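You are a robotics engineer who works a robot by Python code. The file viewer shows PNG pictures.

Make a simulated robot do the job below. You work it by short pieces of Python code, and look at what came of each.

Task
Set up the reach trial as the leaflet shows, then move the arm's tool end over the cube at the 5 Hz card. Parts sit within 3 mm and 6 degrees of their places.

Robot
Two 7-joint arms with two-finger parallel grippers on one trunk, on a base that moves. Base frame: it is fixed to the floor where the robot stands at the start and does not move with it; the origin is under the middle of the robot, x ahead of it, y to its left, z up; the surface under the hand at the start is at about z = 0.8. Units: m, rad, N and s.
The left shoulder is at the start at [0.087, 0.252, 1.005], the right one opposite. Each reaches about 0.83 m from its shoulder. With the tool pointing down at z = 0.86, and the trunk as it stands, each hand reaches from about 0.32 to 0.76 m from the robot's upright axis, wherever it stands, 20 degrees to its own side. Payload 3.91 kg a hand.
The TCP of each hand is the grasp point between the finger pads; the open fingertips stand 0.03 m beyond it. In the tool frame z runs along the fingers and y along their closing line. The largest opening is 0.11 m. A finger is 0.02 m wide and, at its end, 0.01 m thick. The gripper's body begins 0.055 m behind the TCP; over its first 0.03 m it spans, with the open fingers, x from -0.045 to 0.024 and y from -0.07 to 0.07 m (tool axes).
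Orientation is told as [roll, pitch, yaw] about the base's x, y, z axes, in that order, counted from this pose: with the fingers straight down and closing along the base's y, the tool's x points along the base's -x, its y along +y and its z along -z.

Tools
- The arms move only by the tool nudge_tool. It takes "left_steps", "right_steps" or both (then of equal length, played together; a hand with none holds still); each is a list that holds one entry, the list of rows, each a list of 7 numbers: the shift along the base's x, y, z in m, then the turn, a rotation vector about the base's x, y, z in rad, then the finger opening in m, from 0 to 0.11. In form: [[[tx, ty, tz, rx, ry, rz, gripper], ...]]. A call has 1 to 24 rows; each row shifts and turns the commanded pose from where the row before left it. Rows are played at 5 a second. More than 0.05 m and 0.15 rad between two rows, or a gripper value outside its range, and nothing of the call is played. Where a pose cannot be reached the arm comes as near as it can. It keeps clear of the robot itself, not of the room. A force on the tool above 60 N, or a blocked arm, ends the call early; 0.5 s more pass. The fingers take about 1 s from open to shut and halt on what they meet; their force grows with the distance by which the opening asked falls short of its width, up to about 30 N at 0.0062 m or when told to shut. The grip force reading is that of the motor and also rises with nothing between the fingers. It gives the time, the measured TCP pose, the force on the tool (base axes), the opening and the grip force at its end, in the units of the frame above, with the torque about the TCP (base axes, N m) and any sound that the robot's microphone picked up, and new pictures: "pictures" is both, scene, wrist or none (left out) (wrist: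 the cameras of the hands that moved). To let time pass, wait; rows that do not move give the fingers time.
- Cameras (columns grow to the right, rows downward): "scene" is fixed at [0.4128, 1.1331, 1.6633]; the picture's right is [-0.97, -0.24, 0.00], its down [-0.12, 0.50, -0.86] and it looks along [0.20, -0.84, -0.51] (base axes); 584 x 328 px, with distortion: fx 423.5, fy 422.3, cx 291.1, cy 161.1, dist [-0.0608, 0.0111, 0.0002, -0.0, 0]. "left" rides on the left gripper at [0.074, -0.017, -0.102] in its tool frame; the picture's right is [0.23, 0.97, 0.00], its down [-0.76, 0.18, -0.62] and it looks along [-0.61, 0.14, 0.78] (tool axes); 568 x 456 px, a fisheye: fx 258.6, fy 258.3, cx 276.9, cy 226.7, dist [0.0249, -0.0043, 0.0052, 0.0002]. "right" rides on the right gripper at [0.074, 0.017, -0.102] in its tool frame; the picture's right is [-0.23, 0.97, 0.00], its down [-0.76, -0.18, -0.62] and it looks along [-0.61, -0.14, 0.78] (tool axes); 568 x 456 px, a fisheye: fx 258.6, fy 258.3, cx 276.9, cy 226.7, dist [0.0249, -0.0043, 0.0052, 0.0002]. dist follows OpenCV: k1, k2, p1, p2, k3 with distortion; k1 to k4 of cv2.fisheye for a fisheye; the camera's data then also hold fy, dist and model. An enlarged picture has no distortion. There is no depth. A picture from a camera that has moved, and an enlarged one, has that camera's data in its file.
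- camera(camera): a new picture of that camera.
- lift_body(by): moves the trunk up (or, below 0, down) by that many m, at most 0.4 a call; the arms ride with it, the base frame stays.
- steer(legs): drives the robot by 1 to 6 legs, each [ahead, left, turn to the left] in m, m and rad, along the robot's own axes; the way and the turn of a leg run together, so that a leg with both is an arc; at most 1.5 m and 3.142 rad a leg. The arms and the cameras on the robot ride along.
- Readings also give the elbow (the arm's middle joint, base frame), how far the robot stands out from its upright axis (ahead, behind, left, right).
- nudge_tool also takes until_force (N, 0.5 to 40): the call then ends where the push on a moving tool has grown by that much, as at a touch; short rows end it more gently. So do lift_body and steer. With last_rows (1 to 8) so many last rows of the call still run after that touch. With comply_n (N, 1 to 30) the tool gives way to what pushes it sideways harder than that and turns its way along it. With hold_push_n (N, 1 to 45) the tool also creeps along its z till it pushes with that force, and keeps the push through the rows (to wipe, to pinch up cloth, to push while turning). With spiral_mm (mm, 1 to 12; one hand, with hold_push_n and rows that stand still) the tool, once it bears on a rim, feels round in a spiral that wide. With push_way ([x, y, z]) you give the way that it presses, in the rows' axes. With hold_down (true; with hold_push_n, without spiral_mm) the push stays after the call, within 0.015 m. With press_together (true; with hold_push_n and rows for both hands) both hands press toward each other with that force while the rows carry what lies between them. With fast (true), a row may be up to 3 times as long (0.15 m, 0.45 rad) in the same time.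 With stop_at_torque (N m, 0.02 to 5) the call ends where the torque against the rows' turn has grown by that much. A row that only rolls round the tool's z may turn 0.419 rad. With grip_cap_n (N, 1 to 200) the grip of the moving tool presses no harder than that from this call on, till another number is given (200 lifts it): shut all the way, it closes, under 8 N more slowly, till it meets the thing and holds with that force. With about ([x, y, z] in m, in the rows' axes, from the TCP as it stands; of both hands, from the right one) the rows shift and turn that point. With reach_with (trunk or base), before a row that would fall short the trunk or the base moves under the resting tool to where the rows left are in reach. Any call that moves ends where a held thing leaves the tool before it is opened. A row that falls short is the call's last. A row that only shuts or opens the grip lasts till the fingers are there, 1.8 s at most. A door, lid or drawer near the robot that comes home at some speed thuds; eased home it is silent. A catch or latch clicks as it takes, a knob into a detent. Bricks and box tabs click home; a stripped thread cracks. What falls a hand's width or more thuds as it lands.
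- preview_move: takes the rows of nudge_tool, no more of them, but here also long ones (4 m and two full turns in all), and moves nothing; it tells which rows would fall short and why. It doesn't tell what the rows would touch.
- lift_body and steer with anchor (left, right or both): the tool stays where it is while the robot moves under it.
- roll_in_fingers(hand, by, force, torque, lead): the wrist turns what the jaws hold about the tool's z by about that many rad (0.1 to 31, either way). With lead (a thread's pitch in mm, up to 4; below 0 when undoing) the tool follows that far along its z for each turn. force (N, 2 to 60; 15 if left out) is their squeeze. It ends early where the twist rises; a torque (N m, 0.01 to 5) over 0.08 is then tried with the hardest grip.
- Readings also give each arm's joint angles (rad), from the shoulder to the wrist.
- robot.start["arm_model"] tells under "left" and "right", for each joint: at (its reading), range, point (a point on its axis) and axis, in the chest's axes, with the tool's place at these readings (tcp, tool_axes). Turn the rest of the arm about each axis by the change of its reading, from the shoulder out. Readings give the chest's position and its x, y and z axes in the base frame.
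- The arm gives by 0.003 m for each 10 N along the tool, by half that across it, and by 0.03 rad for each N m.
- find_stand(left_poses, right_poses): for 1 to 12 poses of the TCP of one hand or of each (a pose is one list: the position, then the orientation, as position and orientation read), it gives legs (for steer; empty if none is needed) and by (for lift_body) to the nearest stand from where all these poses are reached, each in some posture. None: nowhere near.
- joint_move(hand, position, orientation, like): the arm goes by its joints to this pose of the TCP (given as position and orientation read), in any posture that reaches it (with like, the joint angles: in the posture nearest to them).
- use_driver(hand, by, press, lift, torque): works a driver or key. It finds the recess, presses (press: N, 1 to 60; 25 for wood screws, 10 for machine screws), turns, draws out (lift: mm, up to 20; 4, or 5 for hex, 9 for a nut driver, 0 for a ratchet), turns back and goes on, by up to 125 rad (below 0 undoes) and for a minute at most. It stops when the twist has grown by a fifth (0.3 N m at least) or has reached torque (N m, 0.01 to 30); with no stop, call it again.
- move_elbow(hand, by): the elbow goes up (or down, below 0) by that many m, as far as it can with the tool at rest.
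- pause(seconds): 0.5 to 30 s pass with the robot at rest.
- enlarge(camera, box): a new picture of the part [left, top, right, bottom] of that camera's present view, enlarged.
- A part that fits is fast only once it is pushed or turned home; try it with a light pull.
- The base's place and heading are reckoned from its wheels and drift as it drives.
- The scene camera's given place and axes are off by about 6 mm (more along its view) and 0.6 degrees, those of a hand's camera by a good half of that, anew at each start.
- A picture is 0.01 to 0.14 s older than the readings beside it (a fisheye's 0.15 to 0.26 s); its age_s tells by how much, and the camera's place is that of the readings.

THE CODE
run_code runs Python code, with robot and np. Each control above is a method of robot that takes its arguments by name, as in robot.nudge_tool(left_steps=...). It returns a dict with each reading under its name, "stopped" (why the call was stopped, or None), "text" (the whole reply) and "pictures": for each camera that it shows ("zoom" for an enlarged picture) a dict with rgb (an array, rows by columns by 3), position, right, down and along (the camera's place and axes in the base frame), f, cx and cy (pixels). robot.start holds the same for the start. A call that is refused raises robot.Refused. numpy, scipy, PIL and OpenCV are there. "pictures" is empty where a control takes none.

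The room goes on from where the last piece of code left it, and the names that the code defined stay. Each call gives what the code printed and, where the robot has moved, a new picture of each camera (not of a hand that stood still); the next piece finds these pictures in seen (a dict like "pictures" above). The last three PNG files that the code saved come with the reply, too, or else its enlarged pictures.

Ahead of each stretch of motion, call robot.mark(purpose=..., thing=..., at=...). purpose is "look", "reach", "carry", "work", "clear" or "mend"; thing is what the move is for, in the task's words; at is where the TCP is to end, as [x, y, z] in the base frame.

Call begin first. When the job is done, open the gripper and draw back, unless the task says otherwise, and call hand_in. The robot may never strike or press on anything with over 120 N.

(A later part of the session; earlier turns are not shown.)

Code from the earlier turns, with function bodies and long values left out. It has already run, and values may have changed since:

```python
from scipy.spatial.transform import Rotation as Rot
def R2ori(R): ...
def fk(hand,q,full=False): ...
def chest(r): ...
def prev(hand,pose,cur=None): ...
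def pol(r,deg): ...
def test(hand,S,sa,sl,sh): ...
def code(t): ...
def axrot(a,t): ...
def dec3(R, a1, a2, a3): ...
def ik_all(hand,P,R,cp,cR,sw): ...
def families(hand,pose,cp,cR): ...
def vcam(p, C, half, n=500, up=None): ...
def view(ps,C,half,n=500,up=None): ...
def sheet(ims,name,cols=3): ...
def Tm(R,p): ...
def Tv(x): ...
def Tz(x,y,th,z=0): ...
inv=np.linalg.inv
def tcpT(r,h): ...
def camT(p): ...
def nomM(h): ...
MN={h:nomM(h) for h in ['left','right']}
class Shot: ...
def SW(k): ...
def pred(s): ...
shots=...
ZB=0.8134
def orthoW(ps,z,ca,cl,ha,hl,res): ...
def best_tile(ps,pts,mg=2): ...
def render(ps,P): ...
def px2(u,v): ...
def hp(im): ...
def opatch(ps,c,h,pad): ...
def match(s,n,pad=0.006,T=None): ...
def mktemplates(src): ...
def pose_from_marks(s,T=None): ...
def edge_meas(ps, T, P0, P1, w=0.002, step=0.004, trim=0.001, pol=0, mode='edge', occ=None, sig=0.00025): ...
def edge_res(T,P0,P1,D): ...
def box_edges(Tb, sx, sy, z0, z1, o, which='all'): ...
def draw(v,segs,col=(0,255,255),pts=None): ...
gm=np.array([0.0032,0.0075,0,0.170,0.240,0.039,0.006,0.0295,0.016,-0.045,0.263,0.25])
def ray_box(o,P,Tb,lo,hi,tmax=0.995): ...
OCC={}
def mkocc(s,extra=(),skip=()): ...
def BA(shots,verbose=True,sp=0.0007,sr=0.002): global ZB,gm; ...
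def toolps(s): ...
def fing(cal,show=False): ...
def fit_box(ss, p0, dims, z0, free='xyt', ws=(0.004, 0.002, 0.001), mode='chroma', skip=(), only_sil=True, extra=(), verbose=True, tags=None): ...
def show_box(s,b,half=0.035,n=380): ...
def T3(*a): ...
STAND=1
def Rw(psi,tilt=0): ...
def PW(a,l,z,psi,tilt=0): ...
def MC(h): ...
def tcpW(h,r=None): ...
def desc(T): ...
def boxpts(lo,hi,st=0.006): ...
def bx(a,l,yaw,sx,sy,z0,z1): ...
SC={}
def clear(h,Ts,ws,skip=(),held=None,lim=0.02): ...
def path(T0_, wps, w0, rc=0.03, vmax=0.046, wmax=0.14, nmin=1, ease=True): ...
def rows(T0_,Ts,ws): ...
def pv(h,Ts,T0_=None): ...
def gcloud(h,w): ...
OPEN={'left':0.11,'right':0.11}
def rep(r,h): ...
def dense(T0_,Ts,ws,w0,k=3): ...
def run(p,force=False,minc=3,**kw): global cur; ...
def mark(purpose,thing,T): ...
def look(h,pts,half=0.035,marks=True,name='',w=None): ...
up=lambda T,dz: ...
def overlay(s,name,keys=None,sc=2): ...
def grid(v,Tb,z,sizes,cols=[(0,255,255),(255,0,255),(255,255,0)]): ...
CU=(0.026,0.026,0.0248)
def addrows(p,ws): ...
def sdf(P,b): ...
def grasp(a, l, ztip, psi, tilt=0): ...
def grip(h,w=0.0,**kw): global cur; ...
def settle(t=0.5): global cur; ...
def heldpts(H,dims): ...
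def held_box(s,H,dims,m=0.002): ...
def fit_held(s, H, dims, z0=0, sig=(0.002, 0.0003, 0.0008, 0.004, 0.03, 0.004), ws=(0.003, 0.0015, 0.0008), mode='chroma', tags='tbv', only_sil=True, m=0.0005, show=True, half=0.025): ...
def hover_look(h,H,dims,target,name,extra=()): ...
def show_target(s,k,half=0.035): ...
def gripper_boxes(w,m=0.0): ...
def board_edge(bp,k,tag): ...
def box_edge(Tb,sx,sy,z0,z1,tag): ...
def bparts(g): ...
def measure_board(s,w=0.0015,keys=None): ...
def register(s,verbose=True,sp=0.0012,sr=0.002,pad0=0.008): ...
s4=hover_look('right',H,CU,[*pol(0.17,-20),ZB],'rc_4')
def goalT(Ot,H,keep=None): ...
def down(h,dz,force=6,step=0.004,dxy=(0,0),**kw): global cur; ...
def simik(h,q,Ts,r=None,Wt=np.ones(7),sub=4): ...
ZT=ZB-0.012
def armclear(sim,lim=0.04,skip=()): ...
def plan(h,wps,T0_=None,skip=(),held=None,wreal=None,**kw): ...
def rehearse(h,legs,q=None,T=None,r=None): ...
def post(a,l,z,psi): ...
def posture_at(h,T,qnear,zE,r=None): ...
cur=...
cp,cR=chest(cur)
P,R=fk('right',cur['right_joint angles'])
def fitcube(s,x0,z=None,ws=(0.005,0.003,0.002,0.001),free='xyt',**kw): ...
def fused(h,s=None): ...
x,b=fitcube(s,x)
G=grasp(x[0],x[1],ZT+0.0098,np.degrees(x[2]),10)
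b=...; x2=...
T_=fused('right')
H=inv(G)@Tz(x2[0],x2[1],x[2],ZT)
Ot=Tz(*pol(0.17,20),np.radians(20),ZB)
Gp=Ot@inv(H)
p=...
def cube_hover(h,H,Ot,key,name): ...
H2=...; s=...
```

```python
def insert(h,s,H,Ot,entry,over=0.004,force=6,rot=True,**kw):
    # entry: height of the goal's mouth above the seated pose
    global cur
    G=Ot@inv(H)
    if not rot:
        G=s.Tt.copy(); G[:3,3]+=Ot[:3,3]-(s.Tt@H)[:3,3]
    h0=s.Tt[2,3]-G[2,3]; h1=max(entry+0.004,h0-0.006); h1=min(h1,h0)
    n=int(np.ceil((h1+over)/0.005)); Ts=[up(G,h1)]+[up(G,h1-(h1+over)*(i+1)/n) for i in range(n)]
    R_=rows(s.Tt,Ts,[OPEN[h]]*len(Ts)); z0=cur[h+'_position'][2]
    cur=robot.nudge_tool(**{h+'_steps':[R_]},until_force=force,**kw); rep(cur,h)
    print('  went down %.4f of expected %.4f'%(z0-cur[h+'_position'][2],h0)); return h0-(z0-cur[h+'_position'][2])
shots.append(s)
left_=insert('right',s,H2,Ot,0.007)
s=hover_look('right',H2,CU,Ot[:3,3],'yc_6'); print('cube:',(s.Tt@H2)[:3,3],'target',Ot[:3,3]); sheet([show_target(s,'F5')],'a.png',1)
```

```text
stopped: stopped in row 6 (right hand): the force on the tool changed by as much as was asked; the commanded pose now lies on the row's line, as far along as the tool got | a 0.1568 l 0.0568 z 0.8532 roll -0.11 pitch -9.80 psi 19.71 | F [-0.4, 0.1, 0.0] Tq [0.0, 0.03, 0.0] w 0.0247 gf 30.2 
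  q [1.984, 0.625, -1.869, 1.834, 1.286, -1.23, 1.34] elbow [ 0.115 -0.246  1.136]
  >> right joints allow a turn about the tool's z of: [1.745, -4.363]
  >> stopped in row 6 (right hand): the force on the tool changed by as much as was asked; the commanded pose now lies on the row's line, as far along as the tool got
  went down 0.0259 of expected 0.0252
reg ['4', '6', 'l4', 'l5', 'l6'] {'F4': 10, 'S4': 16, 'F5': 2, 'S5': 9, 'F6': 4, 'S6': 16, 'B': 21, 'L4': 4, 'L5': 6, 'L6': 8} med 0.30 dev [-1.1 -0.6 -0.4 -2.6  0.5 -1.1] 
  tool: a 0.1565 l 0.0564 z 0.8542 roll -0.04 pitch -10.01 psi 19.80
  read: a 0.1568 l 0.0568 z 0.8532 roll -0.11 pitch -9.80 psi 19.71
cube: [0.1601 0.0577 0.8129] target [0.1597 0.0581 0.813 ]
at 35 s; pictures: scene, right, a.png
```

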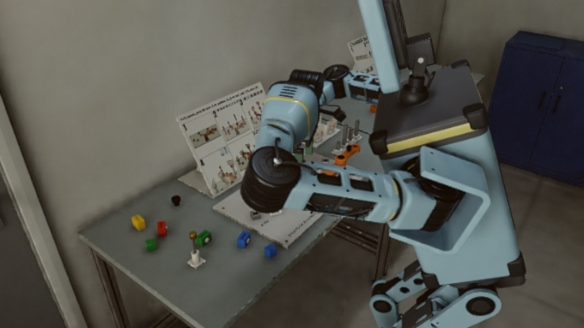

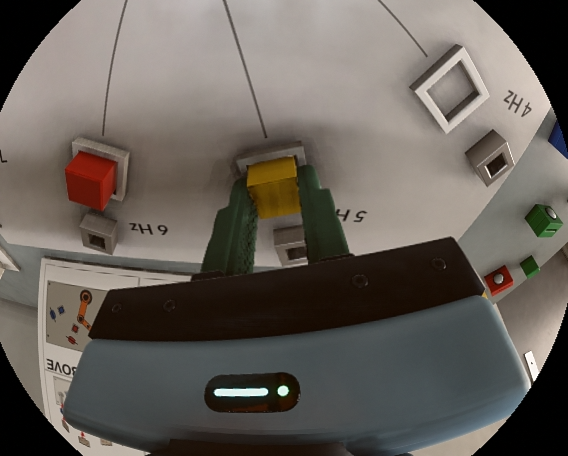

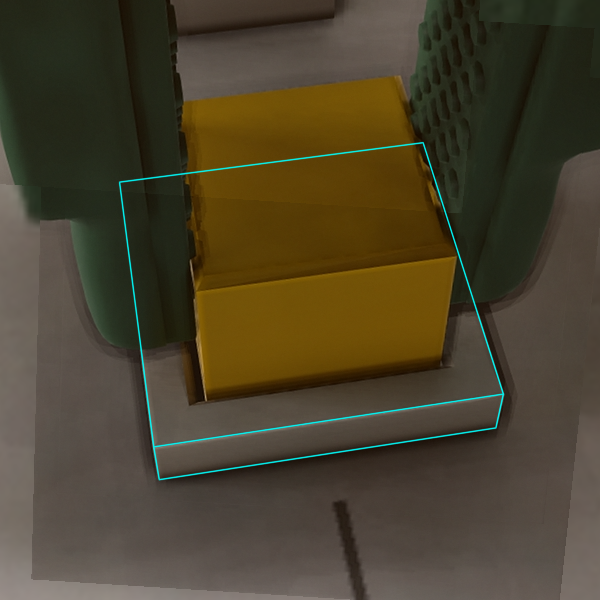

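```python
shots.append(s); T_=s.Tt; mark('clear','yellow cube',up(T_,0.07))
grip('right',0.042)
SC['ycube']=bx(*pol(0.17,20),20,0.026,0.026,ZB,ZB+0.026)
for k in ('ycube','rcube'): OCC[k]=[(SC[k][0],SC[k][1]-0.001,SC[k][2]+0.001)]
ZP=ZT+0.006
PL={'p100':(-0.375,0.1,0.055),'p80':(-0.475,0.08,0.045),'p60':(-0.425,0.06,0.03),'p40':(-0.325,0.04,0.02)}
def postG(k,psi=0,a=0.135,l=None): return PW(a,PL[k][0] if l is None else l,ZP+PL[k][2]+0.03,psi)
G=postG('p100'); mark('reach','100 mm post',G)
p=plan('right',[(T_@Tz(0,0,0,-0.04),0.042),(PW(0.15,-0.02,0.94,16,6),0.04),(PW(0.135,-0.28,0.975,2),0.034),(up(G,0.085),0.034),(up(G,0.062),0.034)],T0_=T_,rc=0.03)
def post_look(k,show=True):
    s=look('right',[[0.135,PL[k][0],ZP+PL[k][1],0.02],[0.135,PL[k][0],0.82,0.025],[0.135,PL[k][0],ZP+PL[k][1]/2,PL[k][1]/2]],marks=False)
    s.Tt=fused('right'); s.T=s.Tt@MC('right'); print(desc(s.Tt))
    x,b=fit_box([s],(0.135,PL[k][0],0),(0.014,0.014,PL[k][1]-0.0135),ZP+0.0125,'xyt',ws=(0.004,0.002,0.001),mode='edge',tags='vt')
    xr,br=fit_box([s],(0.135,PL[k][0],0),(0.026,0.026,0.012),ZP,'xytab',ws=(0.004,0.002,0.001),mode='edge',extra=[(b[0],[-0.008,-0.008,0],[0.008,0.008,0.11])])
    sheet([show_box(s,b,0.035,600),show_box(s,br,0.025,600)],'a.png',2); return s,x
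if run(p): s,x=post_look('p100')
```

```text
stopped: None | a 0.1568 l 0.0568 z 0.8531 roll -0.11 pitch -9.80 psi 19.71 | F [0.5, -0.4, 0.2] Tq [-0.01, 0.0, 0.0] w 0.042 gf 0.0 
  q [1.984, 0.625, -1.871, 1.836, 1.286, -1.23, 1.34] elbow [ 0.115 -0.246  1.136]
  >> right joints allow a turn about the tool's z of: [1.745, -4.363]
12 rows; every row is in reach ; clearance {'fing/ycube': (6.2, 1), 'fing/F5': (11.8, 0), 'fing/p100': (13.5, 35), 'fing/board': (18.8, 0)} arm {} elbow end [-0.135 -0.524  1.13 ] tight joints {}
stopped: None | a 0.1351 l -0.3747 z 0.9513 roll -0.06 pitch -0.11 psi 0.35 | F [-0.1, 0.7, 1.2] Tq [0.01, 0.0, 0.01] w 0.0349 gf 0.1 
  q [2.222, 1.822, -1.758, 2.023, 1.529, -1.604, 0.602] elbow [-0.135 -0.525  1.132]
  >> right joints allow a turn about the tool's z of: [2.269, -3.491]
a 0.1353 l -0.3743 z 0.9515 roll -0.06 pitch -0.10 psi 0.23
[ 0.1354 -0.3765] -11.3 [0.014  0.014  0.0865 0.8195] n 42 med 1.13
[ 0.1353 -0.3756] -0.2 [0.0257 0.0253 0.012  0.807 ] n 23 med 0.09
at 38 s; pictures: scene, right, a.png
```

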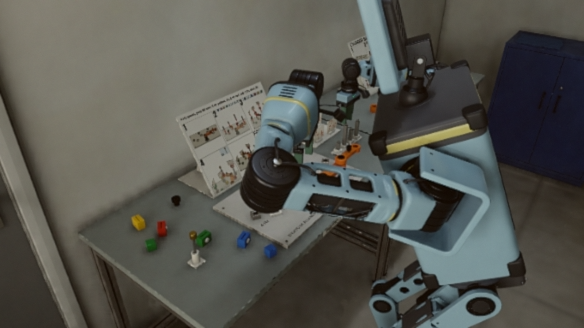

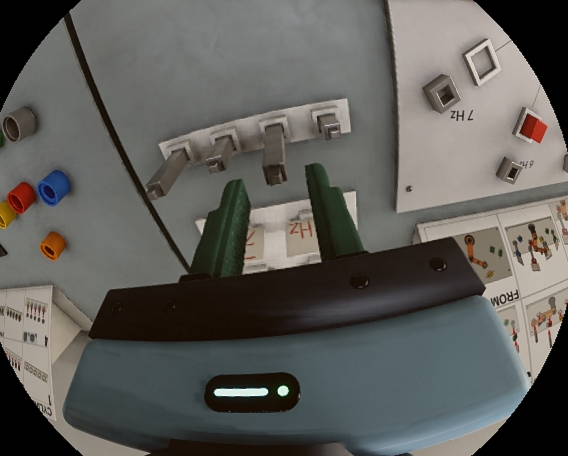

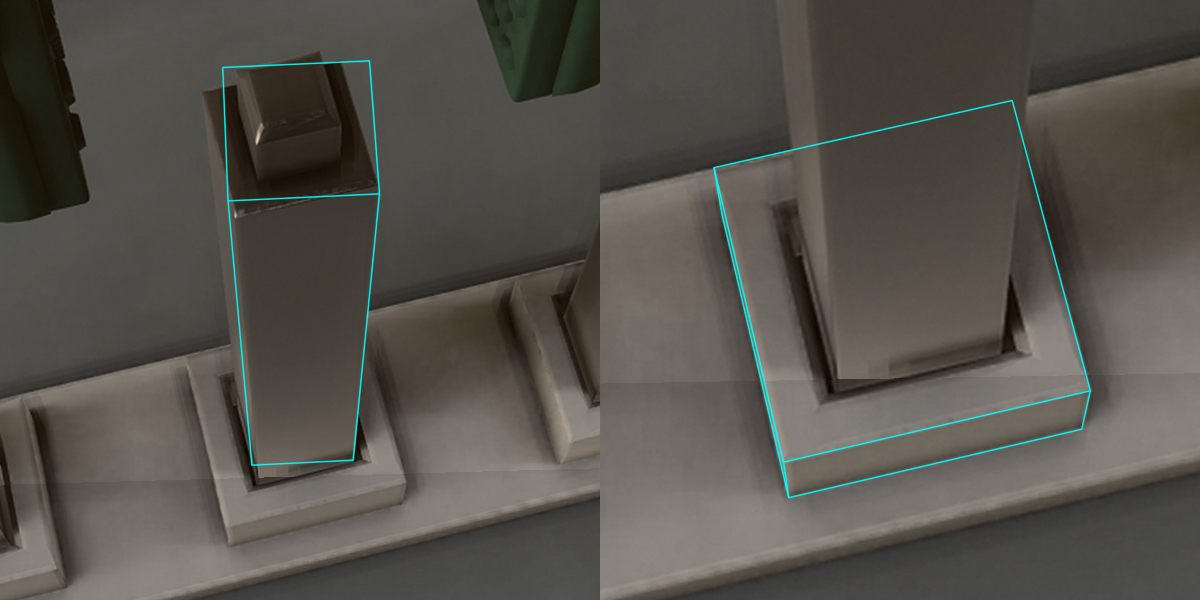

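```python
def post_grip(k,s,a,l):
    G=postG(k,0,a,l); p=plan('right',[(G,0.034)],T0_=s.Tt,vmax=0.03)
    if not run(p): return None
    s2=look('right',[[a,l,ZP+PL[k][1],0.02],[a,l,0.82,0.025]],marks=False); s2.Tt=G; s2.T=G@MC('right'); print(desc(fused('right')),'|',desc(G))
    b=(Tz(a,l,0,ZP),0.014,0.014,0.012,PL[k][1]-0.0005)
    xr,br=fit_box([s2],(a,l,0),(0.0255,0.0255,0.012),ZP,'xy',ws=(0.003,0.002,0.001),mode='edge',extra=[(b[0],[-0.008,-0.008,0],[0.008,0.008,0.11])])
    b=(Tz(xr[0],xr[1],0,ZP),)+b[1:]
    sheet([show_box(s2,b,0.035,600),show_box(s2,br,0.025,600)],'a.png',2)
    H=inv(G)@Tz(xr[0],xr[1],0,ZP); print('in hand',H[:3,3]); return G,H
G,H=post_grip('p100',s,0.1353,-0.3756)
if abs(H[1,3])<0.0015: w=grip('right')
```

```text
2 rows; every row is in reach ; clearance {'fing/p60': (8.8, 5), 'fing/p100': (9.4, 5), 'fing/p40': (17.1, 5)} arm {} elbow end [-0.131 -0.523  1.132] tight joints {}
stopped: None | a 0.1336 l -0.3765 z 0.8924 roll -0.23 pitch 0.06 psi -0.17 | F [0.6, 0.7, 0.1] Tq [0.02, 0.01, 0.0] w 0.0349 gf 0.1 
  q [2.183, 1.808, -1.915, 2.002, 1.456, -1.426, 0.614] elbow [-0.13  -0.524  1.13 ]
  >> right joints allow a turn about the tool's z of: [2.269, -3.491]
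a 0.1341 l -0.3751 z 0.8927 roll -0.18 pitch 0.05 psi -0.23 | a 0.1353 l -0.3756 z 0.8920 roll 0.00 pitch 0.00 psi 0.00
[ 0.1356 -0.3745] 0.0 [0.0255 0.0255 0.012  0.807 ] n 19 med 0.28
in hand [-0.0003  0.0011  0.085 ]
stopped: None | a 0.1335 l -0.3765 z 0.8923 roll -0.23 pitch 0.06 psi -0.17 | F [0.2, -0.2, 0.2] Tq [-0.01, 0.03, 0.02] w 0.0132 gf 29.6 
  q [2.183, 1.808, -1.913, 2.002, 1.456, -1.426, 0.614] elbow [-0.13  -0.524  1.13 ]
  >> right joints allow a turn about the tool's z of: [2.269, -3.491]
at 40 s; pictures: scene, right, a.png
```

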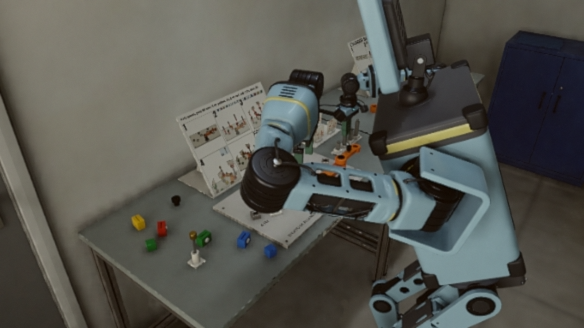

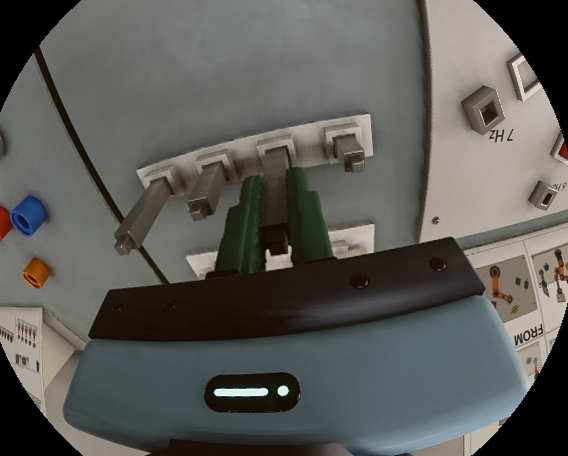

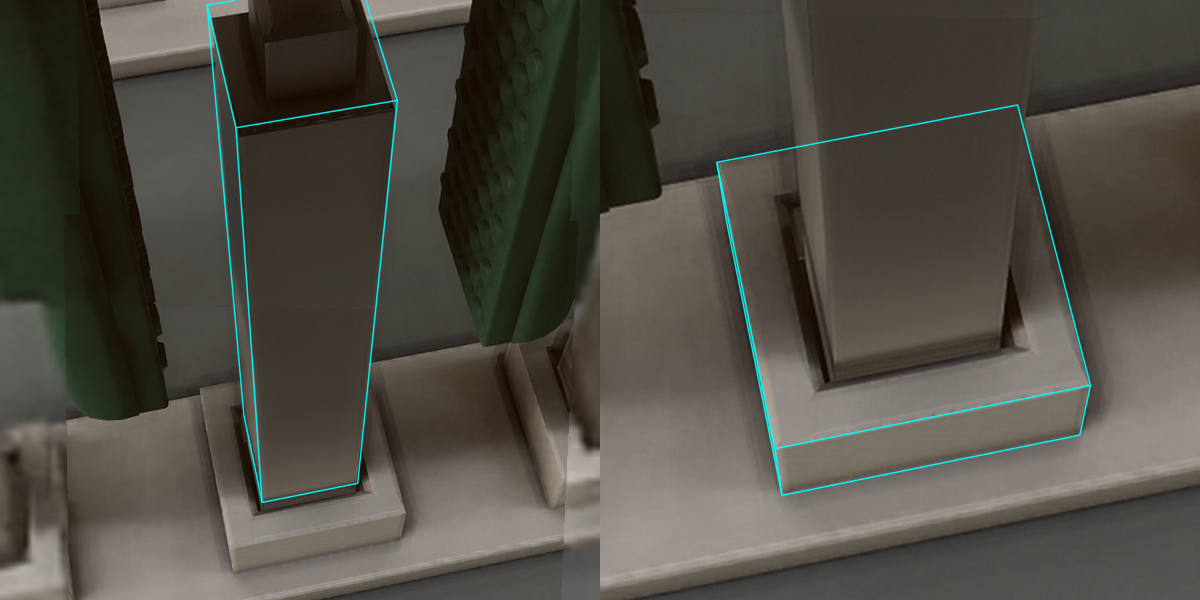

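```python
def post_hover(k,H,Ot,key):
    settle(); dims=(0.014,0.014,PL[k][1]-0.0007)
    Cb=(tcpW('right')@H@[0,0,0.01,1])[:3]; Ct=(tcpW('right')@H@[0,0,PL[k][1],1])[:3]
    s=hover_look('right',H,(0.014,0.014,PL[k][1]+0.008),Ot[:3,3]+[0,0,0.01],k+'_h',extra=[[*Cb,0.015],[*Ct,0.015]])
    H2,v=fit_held(s,H,dims,z0=0.0007,sig=(0.002,0.0005,0.0006,0.004,0.01,0.003),mode='edge',tags='bvt',ws=(0.002,0.001,0.0006),half=0.03)
    print('post foot:',(s.Tt@H2)[:3,3],'target',Ot[:3,3],'axis',(s.Tt@H2)[:3,2]); 
    v2=view(toolps(s),(H2@[0,0,0.005,1])[:3],0.016,600,up=[0,0,-1.]); draw(v2,[(e[1],e[2]) for e in box_edges(H2,0.014,0.014,0.0007,dims[2],MC('right')[:3,3])])
    sheet([v,v2,show_target(s,key,0.025)],'a.png',3); return s,H2
H[1,3]=0; SC.pop('p100'); T_=G
Ot=Tz(*pol(0.235,-20),np.radians(-20),ZB); Gp=Ot@inv(H); mark('carry','100 mm post',Gp)
p=plan('right',[(up(T_,0.085),0),(PW(0.205,-0.14,0.975,-16),0),(up(Gp,0.06),0),(up(Gp,0.034),0)],T0_=T_,held=heldpts(H,(0.014,0.014,0.108)),wreal=0.014,rc=0.03,skip=['prack','table'])
if run(p): s,H2=post_hover('p100',H,Ot,'S6')
```

```text
10 rows; every row is in reach ; clearance {'held/S6': (18.1, 29)} arm {} elbow end [ 0.081 -0.352  1.166] tight joints {}
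stopped: None | a 0.2202 l -0.0800 z 0.9322 roll -0.11 pitch 0.17 psi -20.28 | F [-0.4, -0.7, -0.2] Tq [0.0, 0.03, -0.01] w 0.0132 gf 30.3 
  q [2.124, 0.953, -1.805, 1.759, 1.611, -1.419, 1.552] elbow [ 0.083 -0.351  1.167]
  >> right joints allow a turn about the tool's z of: [1.396, -4.538]
reg ['6', '7', 'l6', 'l7'] {'F5': 2, 'S5': 16, 'F6': 19, 'S6': 12, 'F7': 10, 'S7': 16, 'B': 31, 'L6': 2, 'L7': 4} med 0.51 dev [-1.7 -0.1  0.1 -2.3  0.6 -0.4] 
  tool: a 0.2192 l -0.0795 z 0.9341 roll 0.06 pitch -0.03 psi -20.17
  read: a 0.2201 l -0.0799 z 0.9318 roll -0.06 pitch 0.11 psi -20.11
held [ 1.1  0.3 -0.5  3.5  0.8 -1.4] [(('b', 0), 3), (('v', 0), 3), (('b', 1), 3), (('t', 2), 3), (('v', 2), 23), (('t', 3), 2)] med 0.35
post foot: [ 0.2206 -0.0796  0.8486] target [ 0.2208 -0.0804  0.813 ] axis [-0.0013 -0.0043  1.    ]
at 43 s; pictures: scene, right, a.png
```

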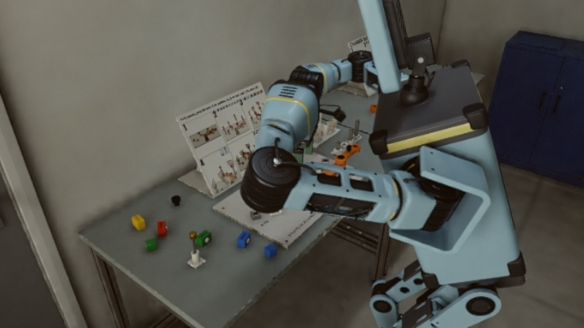

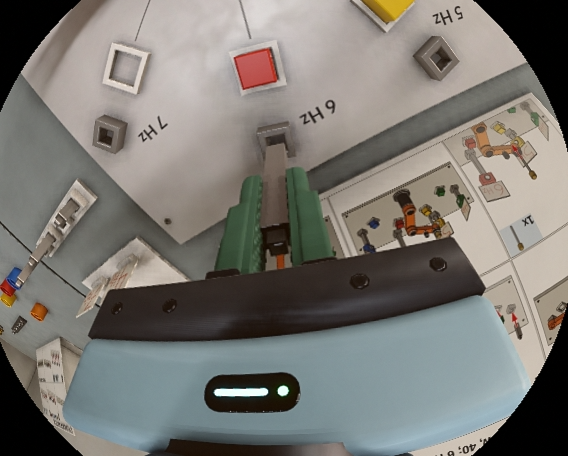

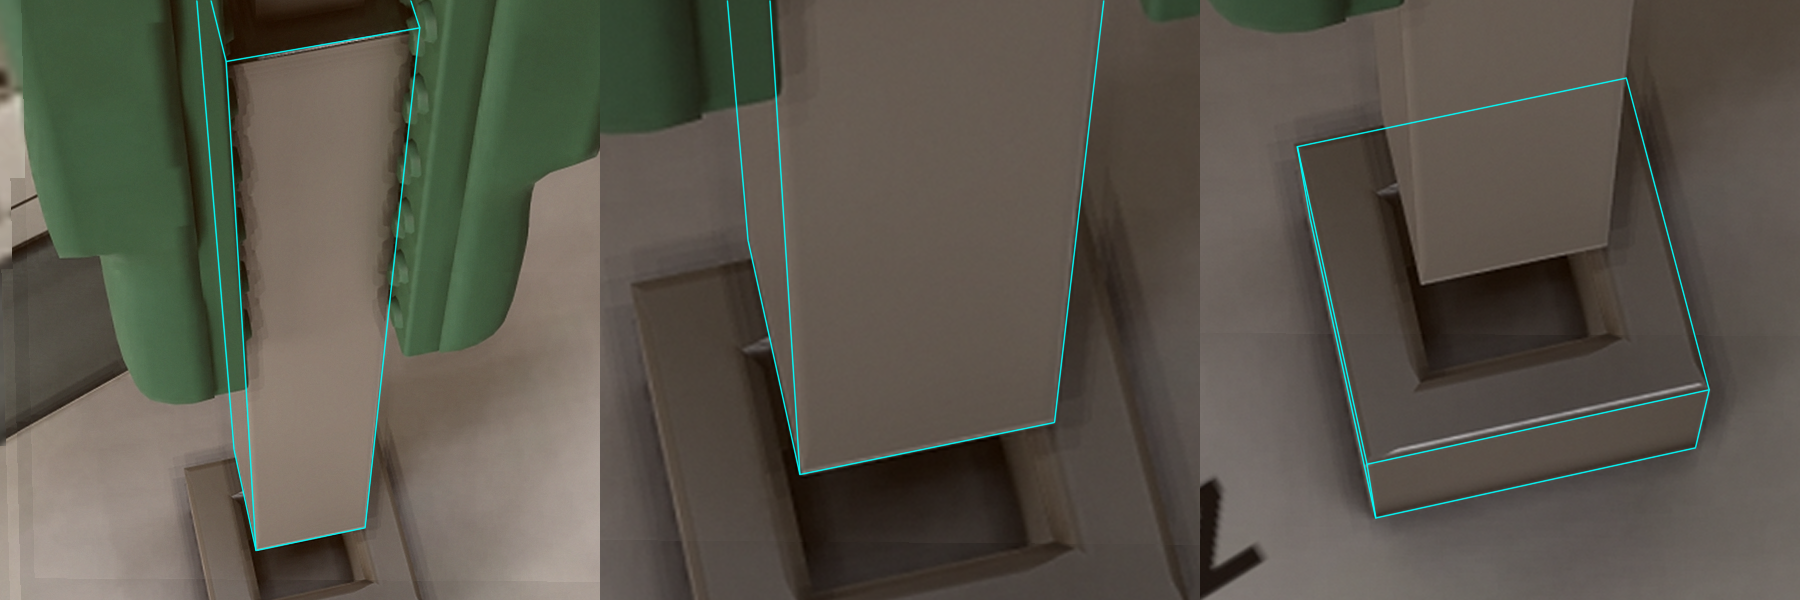

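```python
shots.append(s)
left_=insert('right',s,H2,Ot,0.016,force=8,rot=False)
s=hover_look('right',H2,(0.014,0.014,0.108),Ot[:3,3]+[0,0,0.01],'p100_in'); print('foot:',(s.Tt@H2)[:3,3],'target',Ot[:3,3]); sheet([show_target(s,'S6',0.025)],'a.png',1)
```

```text
stopped: stopped in row 8 (right hand): the force on the tool changed by as much as was asked; the commanded pose now lies on the row's line, as far along as the tool got | a 0.2204 l -0.0790 z 0.8990 roll 0.46 pitch 0.29 psi -19.99 | F [0.8, 1.8, 0.5] Tq [0.06, -0.02, 0.0] w 0.0132 gf 29.8 
  q [2.08, 0.948, -1.845, 1.749, 1.574, -1.34, 1.546] elbow [ 0.081 -0.351  1.154]
  >> right joints allow a turn about the tool's z of: [1.396, -4.538]
  >> stopped in row 8 (right hand): the force on the tool changed by as much as was asked; the commanded pose now lies on the row's line, as far along as the tool got
  went down 0.0328 of expected 0.0355
reg ['6', '7', 'l6', 'l7'] {'F5': 3, 'S5': 16, 'F6': 20, 'S6': 10, 'F7': 10, 'S7': 16, 'B': 28, 'L6': 2, 'L7': 6} med 0.38 dev [-1.  -1.2 -0.2 -2.5 -0.4 -2.4] 
  tool: a 0.2191 l -0.0806 z 0.9007 roll 0.42 pitch 0.10 psi -20.09
  read: a 0.2204 l -0.0790 z 0.8990 roll 0.46 pitch 0.29 psi -19.99
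foot: [ 0.2205 -0.0802  0.8152] target [ 0.2208 -0.0804  0.813 ]
at 45 s; pictures: scene, right, a.png
```

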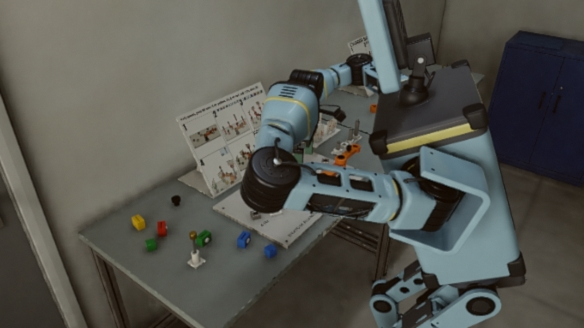

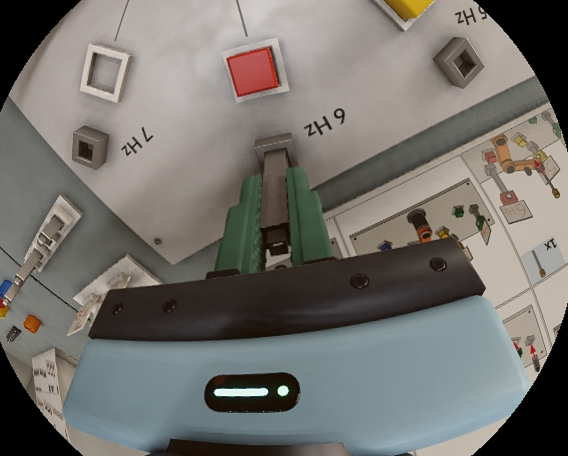

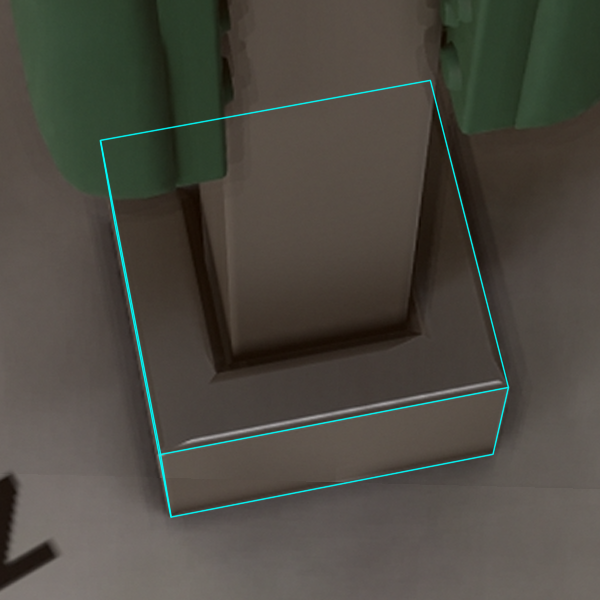

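```python
bp=bparts(gm); ims=[]
for sh_,k in [(shots[-1],'S7'),(shots[-1],'S5'),(shots[3],'S7'),(s4,'S6')]:
    v=view(sh_.ps(),bp[k][0][:3,3]+[0,0,0.008],0.014,700); v['rgb']=np.clip(v['rgb'].astype(float)*2.2,0,255).astype(np.uint8)
    for z,c in [(0.0,(0,255,255)),(0.002,(255,0,255)),(0.015,(255,255,0))]: grid(v,bp[k][0],z,[0.015],[c])
    ims.append(v)
sheet(ims,'a.png',2)
```

```text
at 45 s; pictures: a.png
```

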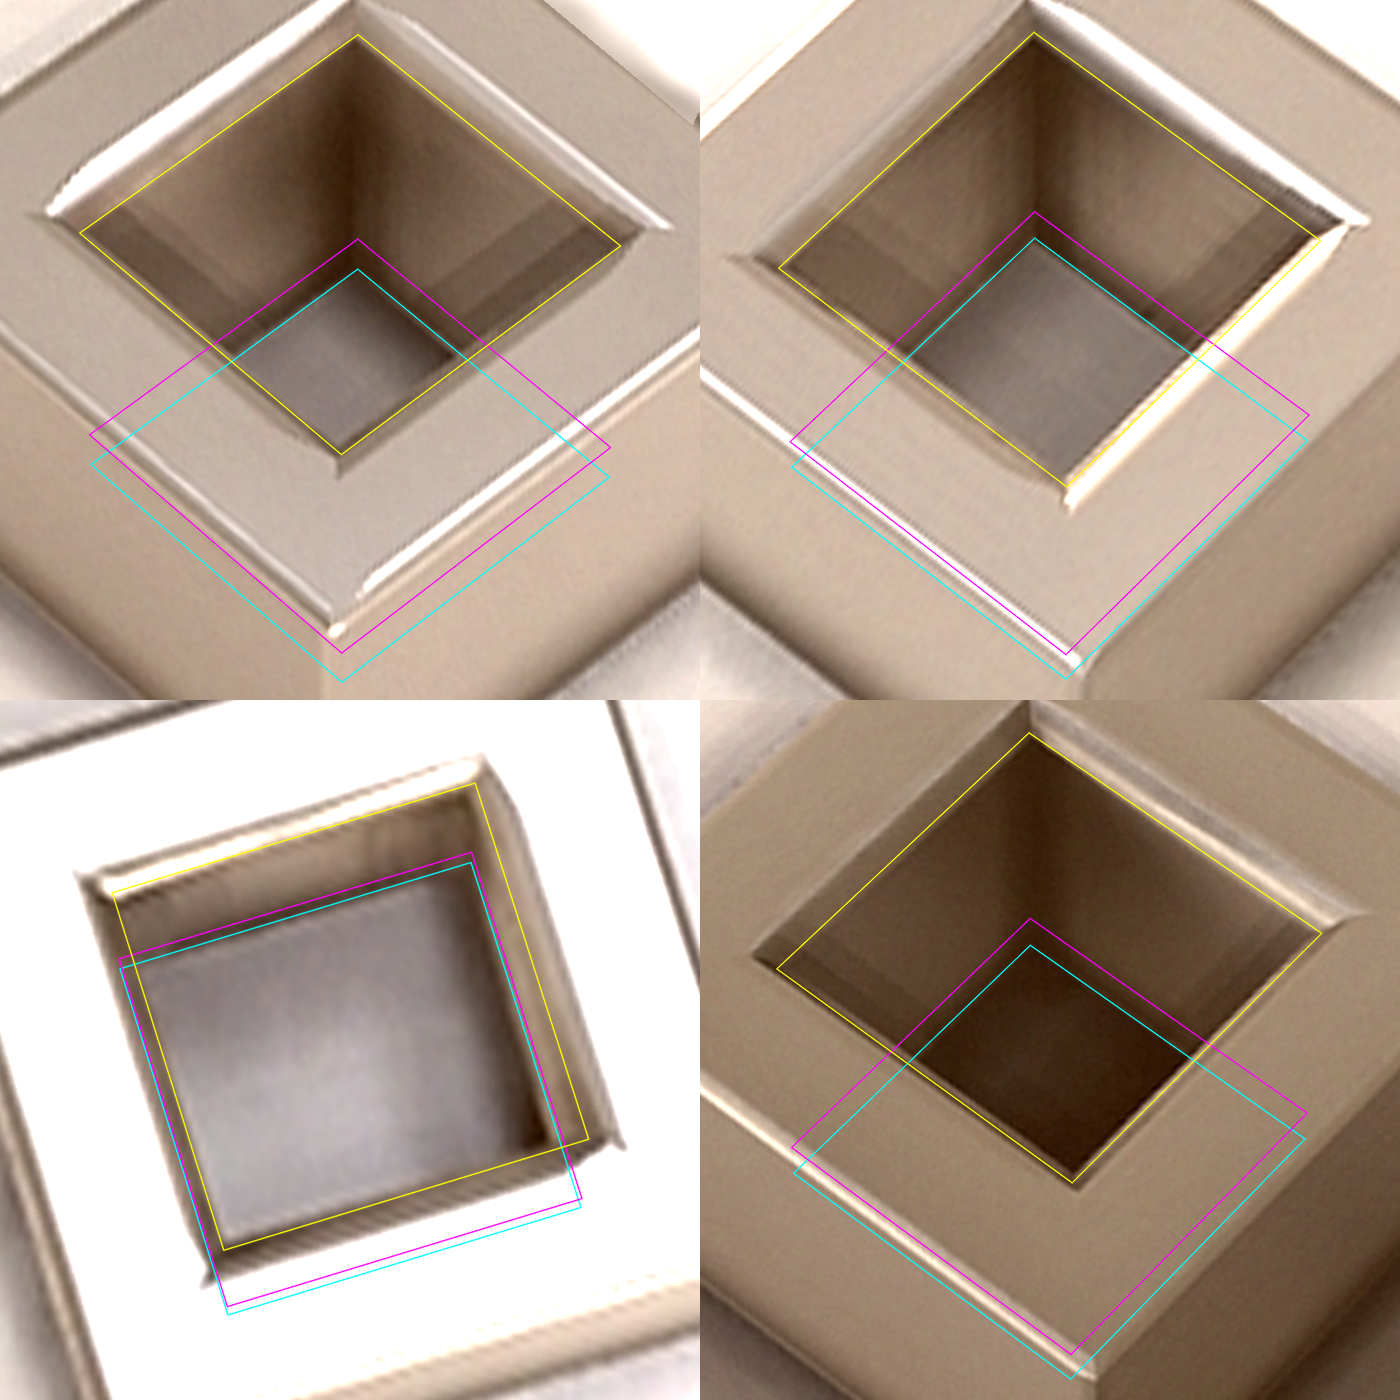

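```python
a6,l6=pol(0.235,-20)
sr=look('right',[[a6,l6,0.915,0.015]],marks=False); sr.T=s.T; sr.Tt=s.Tt
sl=look('left',[[a6,l6,0.915,0.02],[a6,l6,0.84,0.03]],name='L3'); OCC['rh']=[(s.Tt,lo,hi) for lo,hi in gripper_boxes(0.014,0.004)]+[(s.Tt,[-0.07,-0.07,-0.3],[0.12,0.07,-0.06])]
register(sl); OCC.pop('rh')
ims=[]
for q_ in (sr,sl):
    v=view(q_.ps(),[a6,l6,0.915],0.018,700); v['rgb']=np.clip(v['rgb'].astype(float)*1.8,0,255).astype(np.uint8)
    grid(v,Ot,0.0993,[0.014]); grid(v,Ot,0.1093,[0.008],[(255,0,255)]); ims.append(v)
sheet(ims,'a.png',2)
```

```text
reg ['4', '6', '7', 'E', 'D', 'C', 'l4', 'l5', 'l6'] {'F4': 4, 'S4': 16, 'F5': 1, 'F6': 3, 'S6': 12, 'F7': 8, 'S7': 16, 'B': 32, 'L4': 8, 'L5': 8, 'L6': 3} med 0.32 dev [-1.7 -0.4 -0.3 -2.  -0.9  0.3] 
  tool: a -0.0709 l 0.2169 z 1.1147 roll -0.07 pitch -0.02 psi 22.90
at 45 s; pictures: a.png
```

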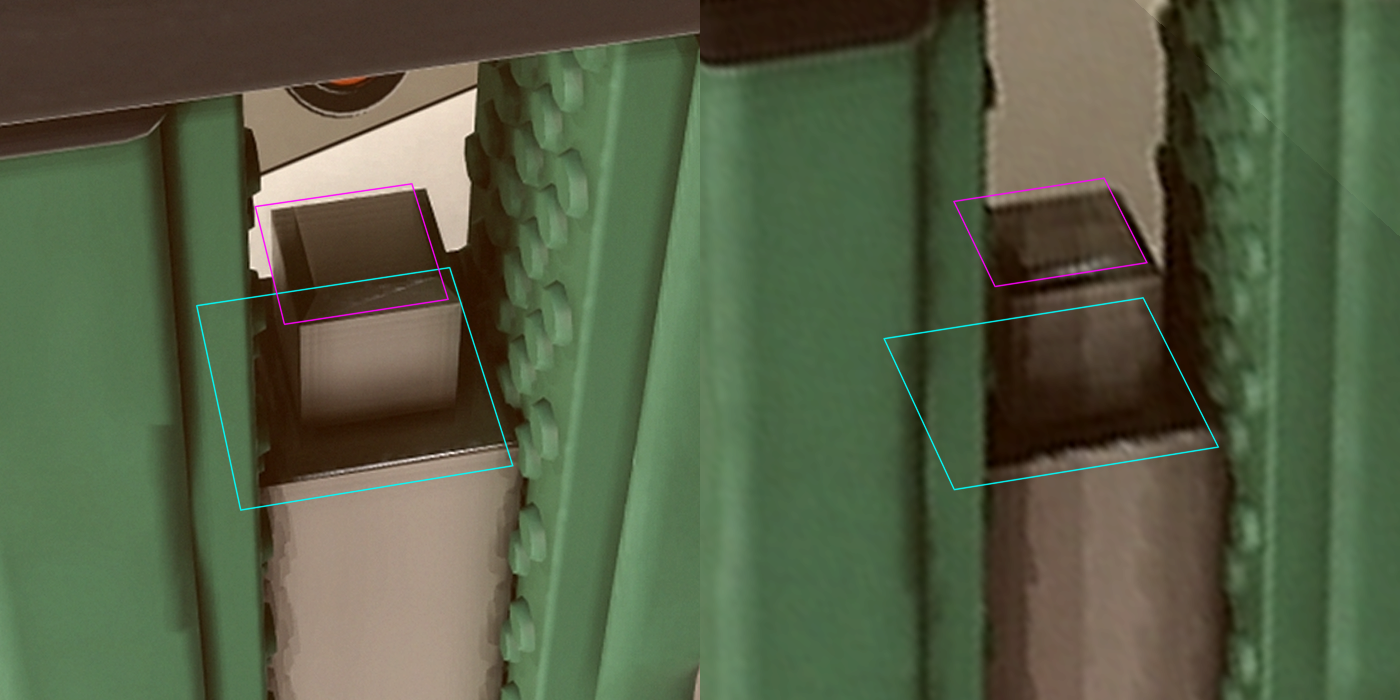

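```python
shots.append(s); ZP=ZT+0.005
def placed_post(k,dg):
    SC[k]=bx(*pol(0.235,dg),dg,0.014,0.014,ZB,ZB+PL[k][1]+0.009); OCC[k]=[(SC[k][0],SC[k][1]-0.001,SC[k][2]+0.001)]
T_=s.Tt; mark('clear','100 mm post',up(T_,0.07)); grip('right',0.034); placed_post('p100',-20)
G=postG('p40'); mark('reach','40 mm post',G)
def post_look(k):
    s=look('right',[[0.135,PL[k][0],ZP+PL[k][1],0.02],[0.135,PL[k][0],0.82,0.025]],marks=False)
    s.Tt=fused('right'); s.T=s.Tt@MC('right'); print(desc(s.Tt)); T=Tz(0.135,PL[k][0],0,ZP)
    xr,br=fit_box([s],(0.135,PL[k][0],0),(0.0255,0.0255,0.013),ZP,'xy',ws=(0.004,0.002,0.001),mode='edge',extra=[(T,[-0.009,-0.009,0],[0.009,0.009,PL[k][1]+0.01])])
    sheet([show_box(s,(Tz(xr[0],xr[1],0,ZP),0.014,0.014,0.013,PL[k][1]-0.0007),0.035,600),show_box(s,br,0.025,600)],'a.png',2); return s,xr
p=plan('right',[(up(T_,0.085),0.034),(PW(0.15,-0.28,0.965,-3),0.034),(up(G,0.08),0.034),(up(G,0.045),0.034)],T0_=T_,rc=0.025)
if run(p): s,x=post_look('p40')
```

```text
stopped: None | a 0.2201 l -0.0796 z 0.8988 roll -0.29 pitch 0.11 psi -20.17 | F [-0.4, 1.0, -0.5] Tq [0.0, -0.03, -0.03] w 0.0342 gf 0.1 
  q [2.082, 0.942, -1.848, 1.747, 1.573, -1.351, 1.55] elbow [ 0.085 -0.347  1.157]
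  >> right joints allow a turn about the tool's z of: [1.396, -4.538]
10 rows; every row is in reach ; clearance {'fing/p100': (9.0, 0), 'fing/p40': (18.9, 29)} arm {} elbow end [-0.104 -0.515  1.137] tight joints {}
stopped: None | a 0.1359 l -0.3250 z 0.8998 roll -0.52 pitch 0.29 psi -0.06 | F [0.1, 0.1, -0.3] Tq [-0.01, -0.01, 0.02] w 0.0342 gf 0.0 
  q [2.063, 1.709, -1.798, 2.077, 1.471, -1.422, 0.778] elbow [-0.099 -0.515  1.141]
  >> right joints allow a turn about the tool's z of: [2.094, -3.665]
a 0.1351 l -0.3252 z 0.9002 roll -0.51 pitch 0.25 psi -0.04
[ 0.1353 -0.3244] 0.0 [0.0255 0.0255 0.013  0.806 ] n 18 med 0.19
at 48 s; pictures: scene, right, a.png
```

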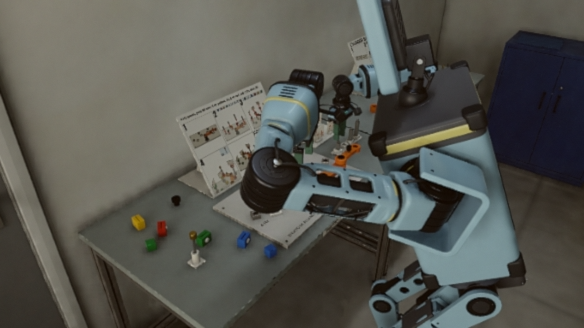

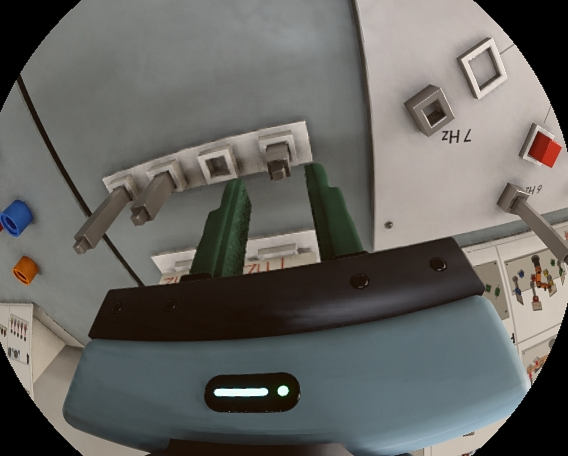

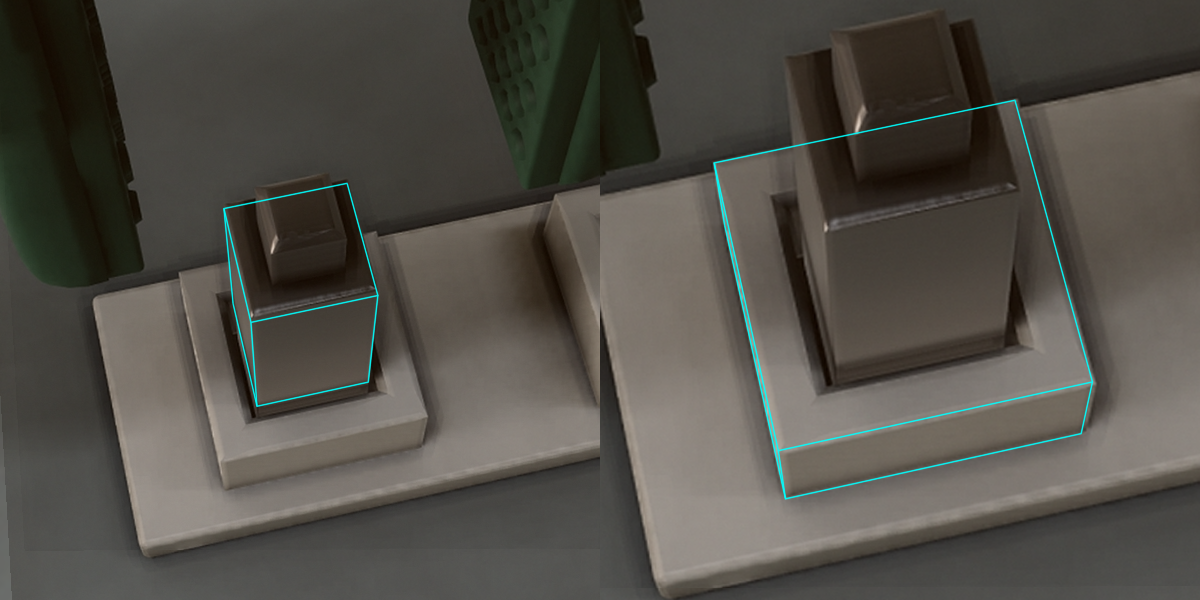

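```python
def post_grip(k,s,a,l,psi=0):
    G=postG(k,psi,a,l); p=plan('right',[(G,0.034)],T0_=s.Tt,vmax=0.03)
    if not run(p): return None
    s2=look('right',[[a,l,ZP+PL[k][1],0.02],[a,l,0.82,0.025]],marks=False); s2.Tt=G; s2.T=G@MC('right'); print(desc(fused('right')),'|',desc(G))
    xr,br=fit_box([s2],(a,l,0),(0.0255,0.0255,0.013),ZP,'xy',ws=(0.003,0.002,0.001),mode='edge',extra=[(Tz(a,l,0,ZP),[-0.008,-0.008,0],[0.008,0.008,PL[k][1]+0.01])])
    sheet([show_box(s2,(Tz(xr[0],xr[1],0,ZP),0.014,0.014,0.013,PL[k][1]-0.0007),0.03,500)],'b.png',1)
    H=inv(G)@Tz(xr[0],xr[1],np.radians(psi),ZP); print('in hand',H[:3,3]); return G,H
G,H=post_grip('p40',s,x[0],x[1])
if abs(H[1,3])<0.0018 and 0.011<grip('right')<0.015:
    H[1,3]=0; SC.pop('p40'); T_=G
    Ot=Tz(*pol(0.235,20),np.radians(20),ZB); Gp=Ot@inv(H); mark('carry','40 mm post',Gp)
    p=plan('right',[(up(T_,0.07),0),(PW(0.152,-0.08,0.93,10),0),(up(Gp,0.065),0),(up(Gp,0.034),0)],T0_=T_,held=heldpts(H,(0.014,0.014,0.049)),wreal=0.014,rc=0.03,skip=['prack','table'])
    if run(p): s,H2=post_hover('p40',H,Ot,'S5')
```

```text
2 rows; every row is in reach ; clearance {'fing/prack': (8.0, 5), 'fing/p40': (9.4, 5)} arm {} elbow end [-0.092 -0.511  1.139] tight joints {}
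stopped: None | a 0.1346 l -0.3237 z 0.8537 roll -0.34 pitch -0.06 psi 0.00 | F [0.2, -0.3, -0.5] Tq [-0.02, 0.0, 0.01] w 0.0342 gf 0.1 
  q [1.977, 1.677, -1.866, 2.046, 1.412, -1.274, 0.794] elbow [-0.092 -0.511  1.141]
  >> right joints allow a turn about the tool's z of: [2.094, -3.665]
a 0.1342 l -0.3244 z 0.8547 roll -0.27 pitch -0.03 psi -0.03 | a 0.1353 l -0.3244 z 0.8560 roll 0.00 pitch 0.00 psi 0.00
[ 0.135  -0.3236] 0.0 [0.0255 0.0255 0.013  0.806 ] n 19 med 0.30
in hand [0.0004 0.0007 0.05  ]
stopped: None | a 0.1343 l -0.3238 z 0.8539 roll 0.06 pitch -0.46 psi 0.00 | F [0.5, 1.4, -0.2] Tq [-0.02, -0.02, 0.02] w 0.0129 gf 29.3 
  q [1.977, 1.684, -1.866, 2.049, 1.408, -1.265, 0.792] elbow [-0.094 -0.512  1.141]
  >> right joints allow a turn about the tool's z of: [2.094, -3.665]
13 rows; every row is in reach ; clearance {'held/S5': (18.1, 38)} arm {} elbow end [ 0.117 -0.206  1.134] tight joints {}
stopped: None | a 0.2218 l 0.0818 z 0.8962 roll 0.17 pitch -0.34 psi 19.88 | F [0.3, -1.1, 0.2] Tq [-0.04, 0.0, -0.02] w 0.0129 gf 30.2 
  q [2.032, 0.496, -1.796, 1.422, 1.616, -1.356, 0.974] elbow [ 0.119 -0.204  1.148]
  >> right joints allow a turn about the tool's z of: [2.269, -3.84]
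reg ['5', '6', 'l5', 'l6'] {'F4': 10, 'S4': 16, 'F5': 20, 'S5': 10, 'F6': 3, 'S6': 12, 'B': 25, 'L5': 1, 'L6': 5} med 0.36 dev [-1.1 -0.6 -0.4 -2.4  3.3  1.2] 
  tool: a 0.2214 l 0.0801 z 0.8983 roll 0.34 pitch -0.45 psi 19.91
  read: a 0.2218 l 0.0816 z 0.8961 roll 0.17 pitch -0.34 psi 19.88
held [  2.   -0.1  -0.4 -32.3 -67.9   0.1] [(('b', 0), 1), (('b', 1), 3), (('t', 2), 2), (('v', 2), 9), (('t', 3), 2)] med 0.92
post foot: [0.2232 0.081  0.8479] target [0.2208 0.0804 0.813 ] axis [-0.0802 -0.001   0.9968]
at 53 s; pictures: scene, right, b.png, a.png
```

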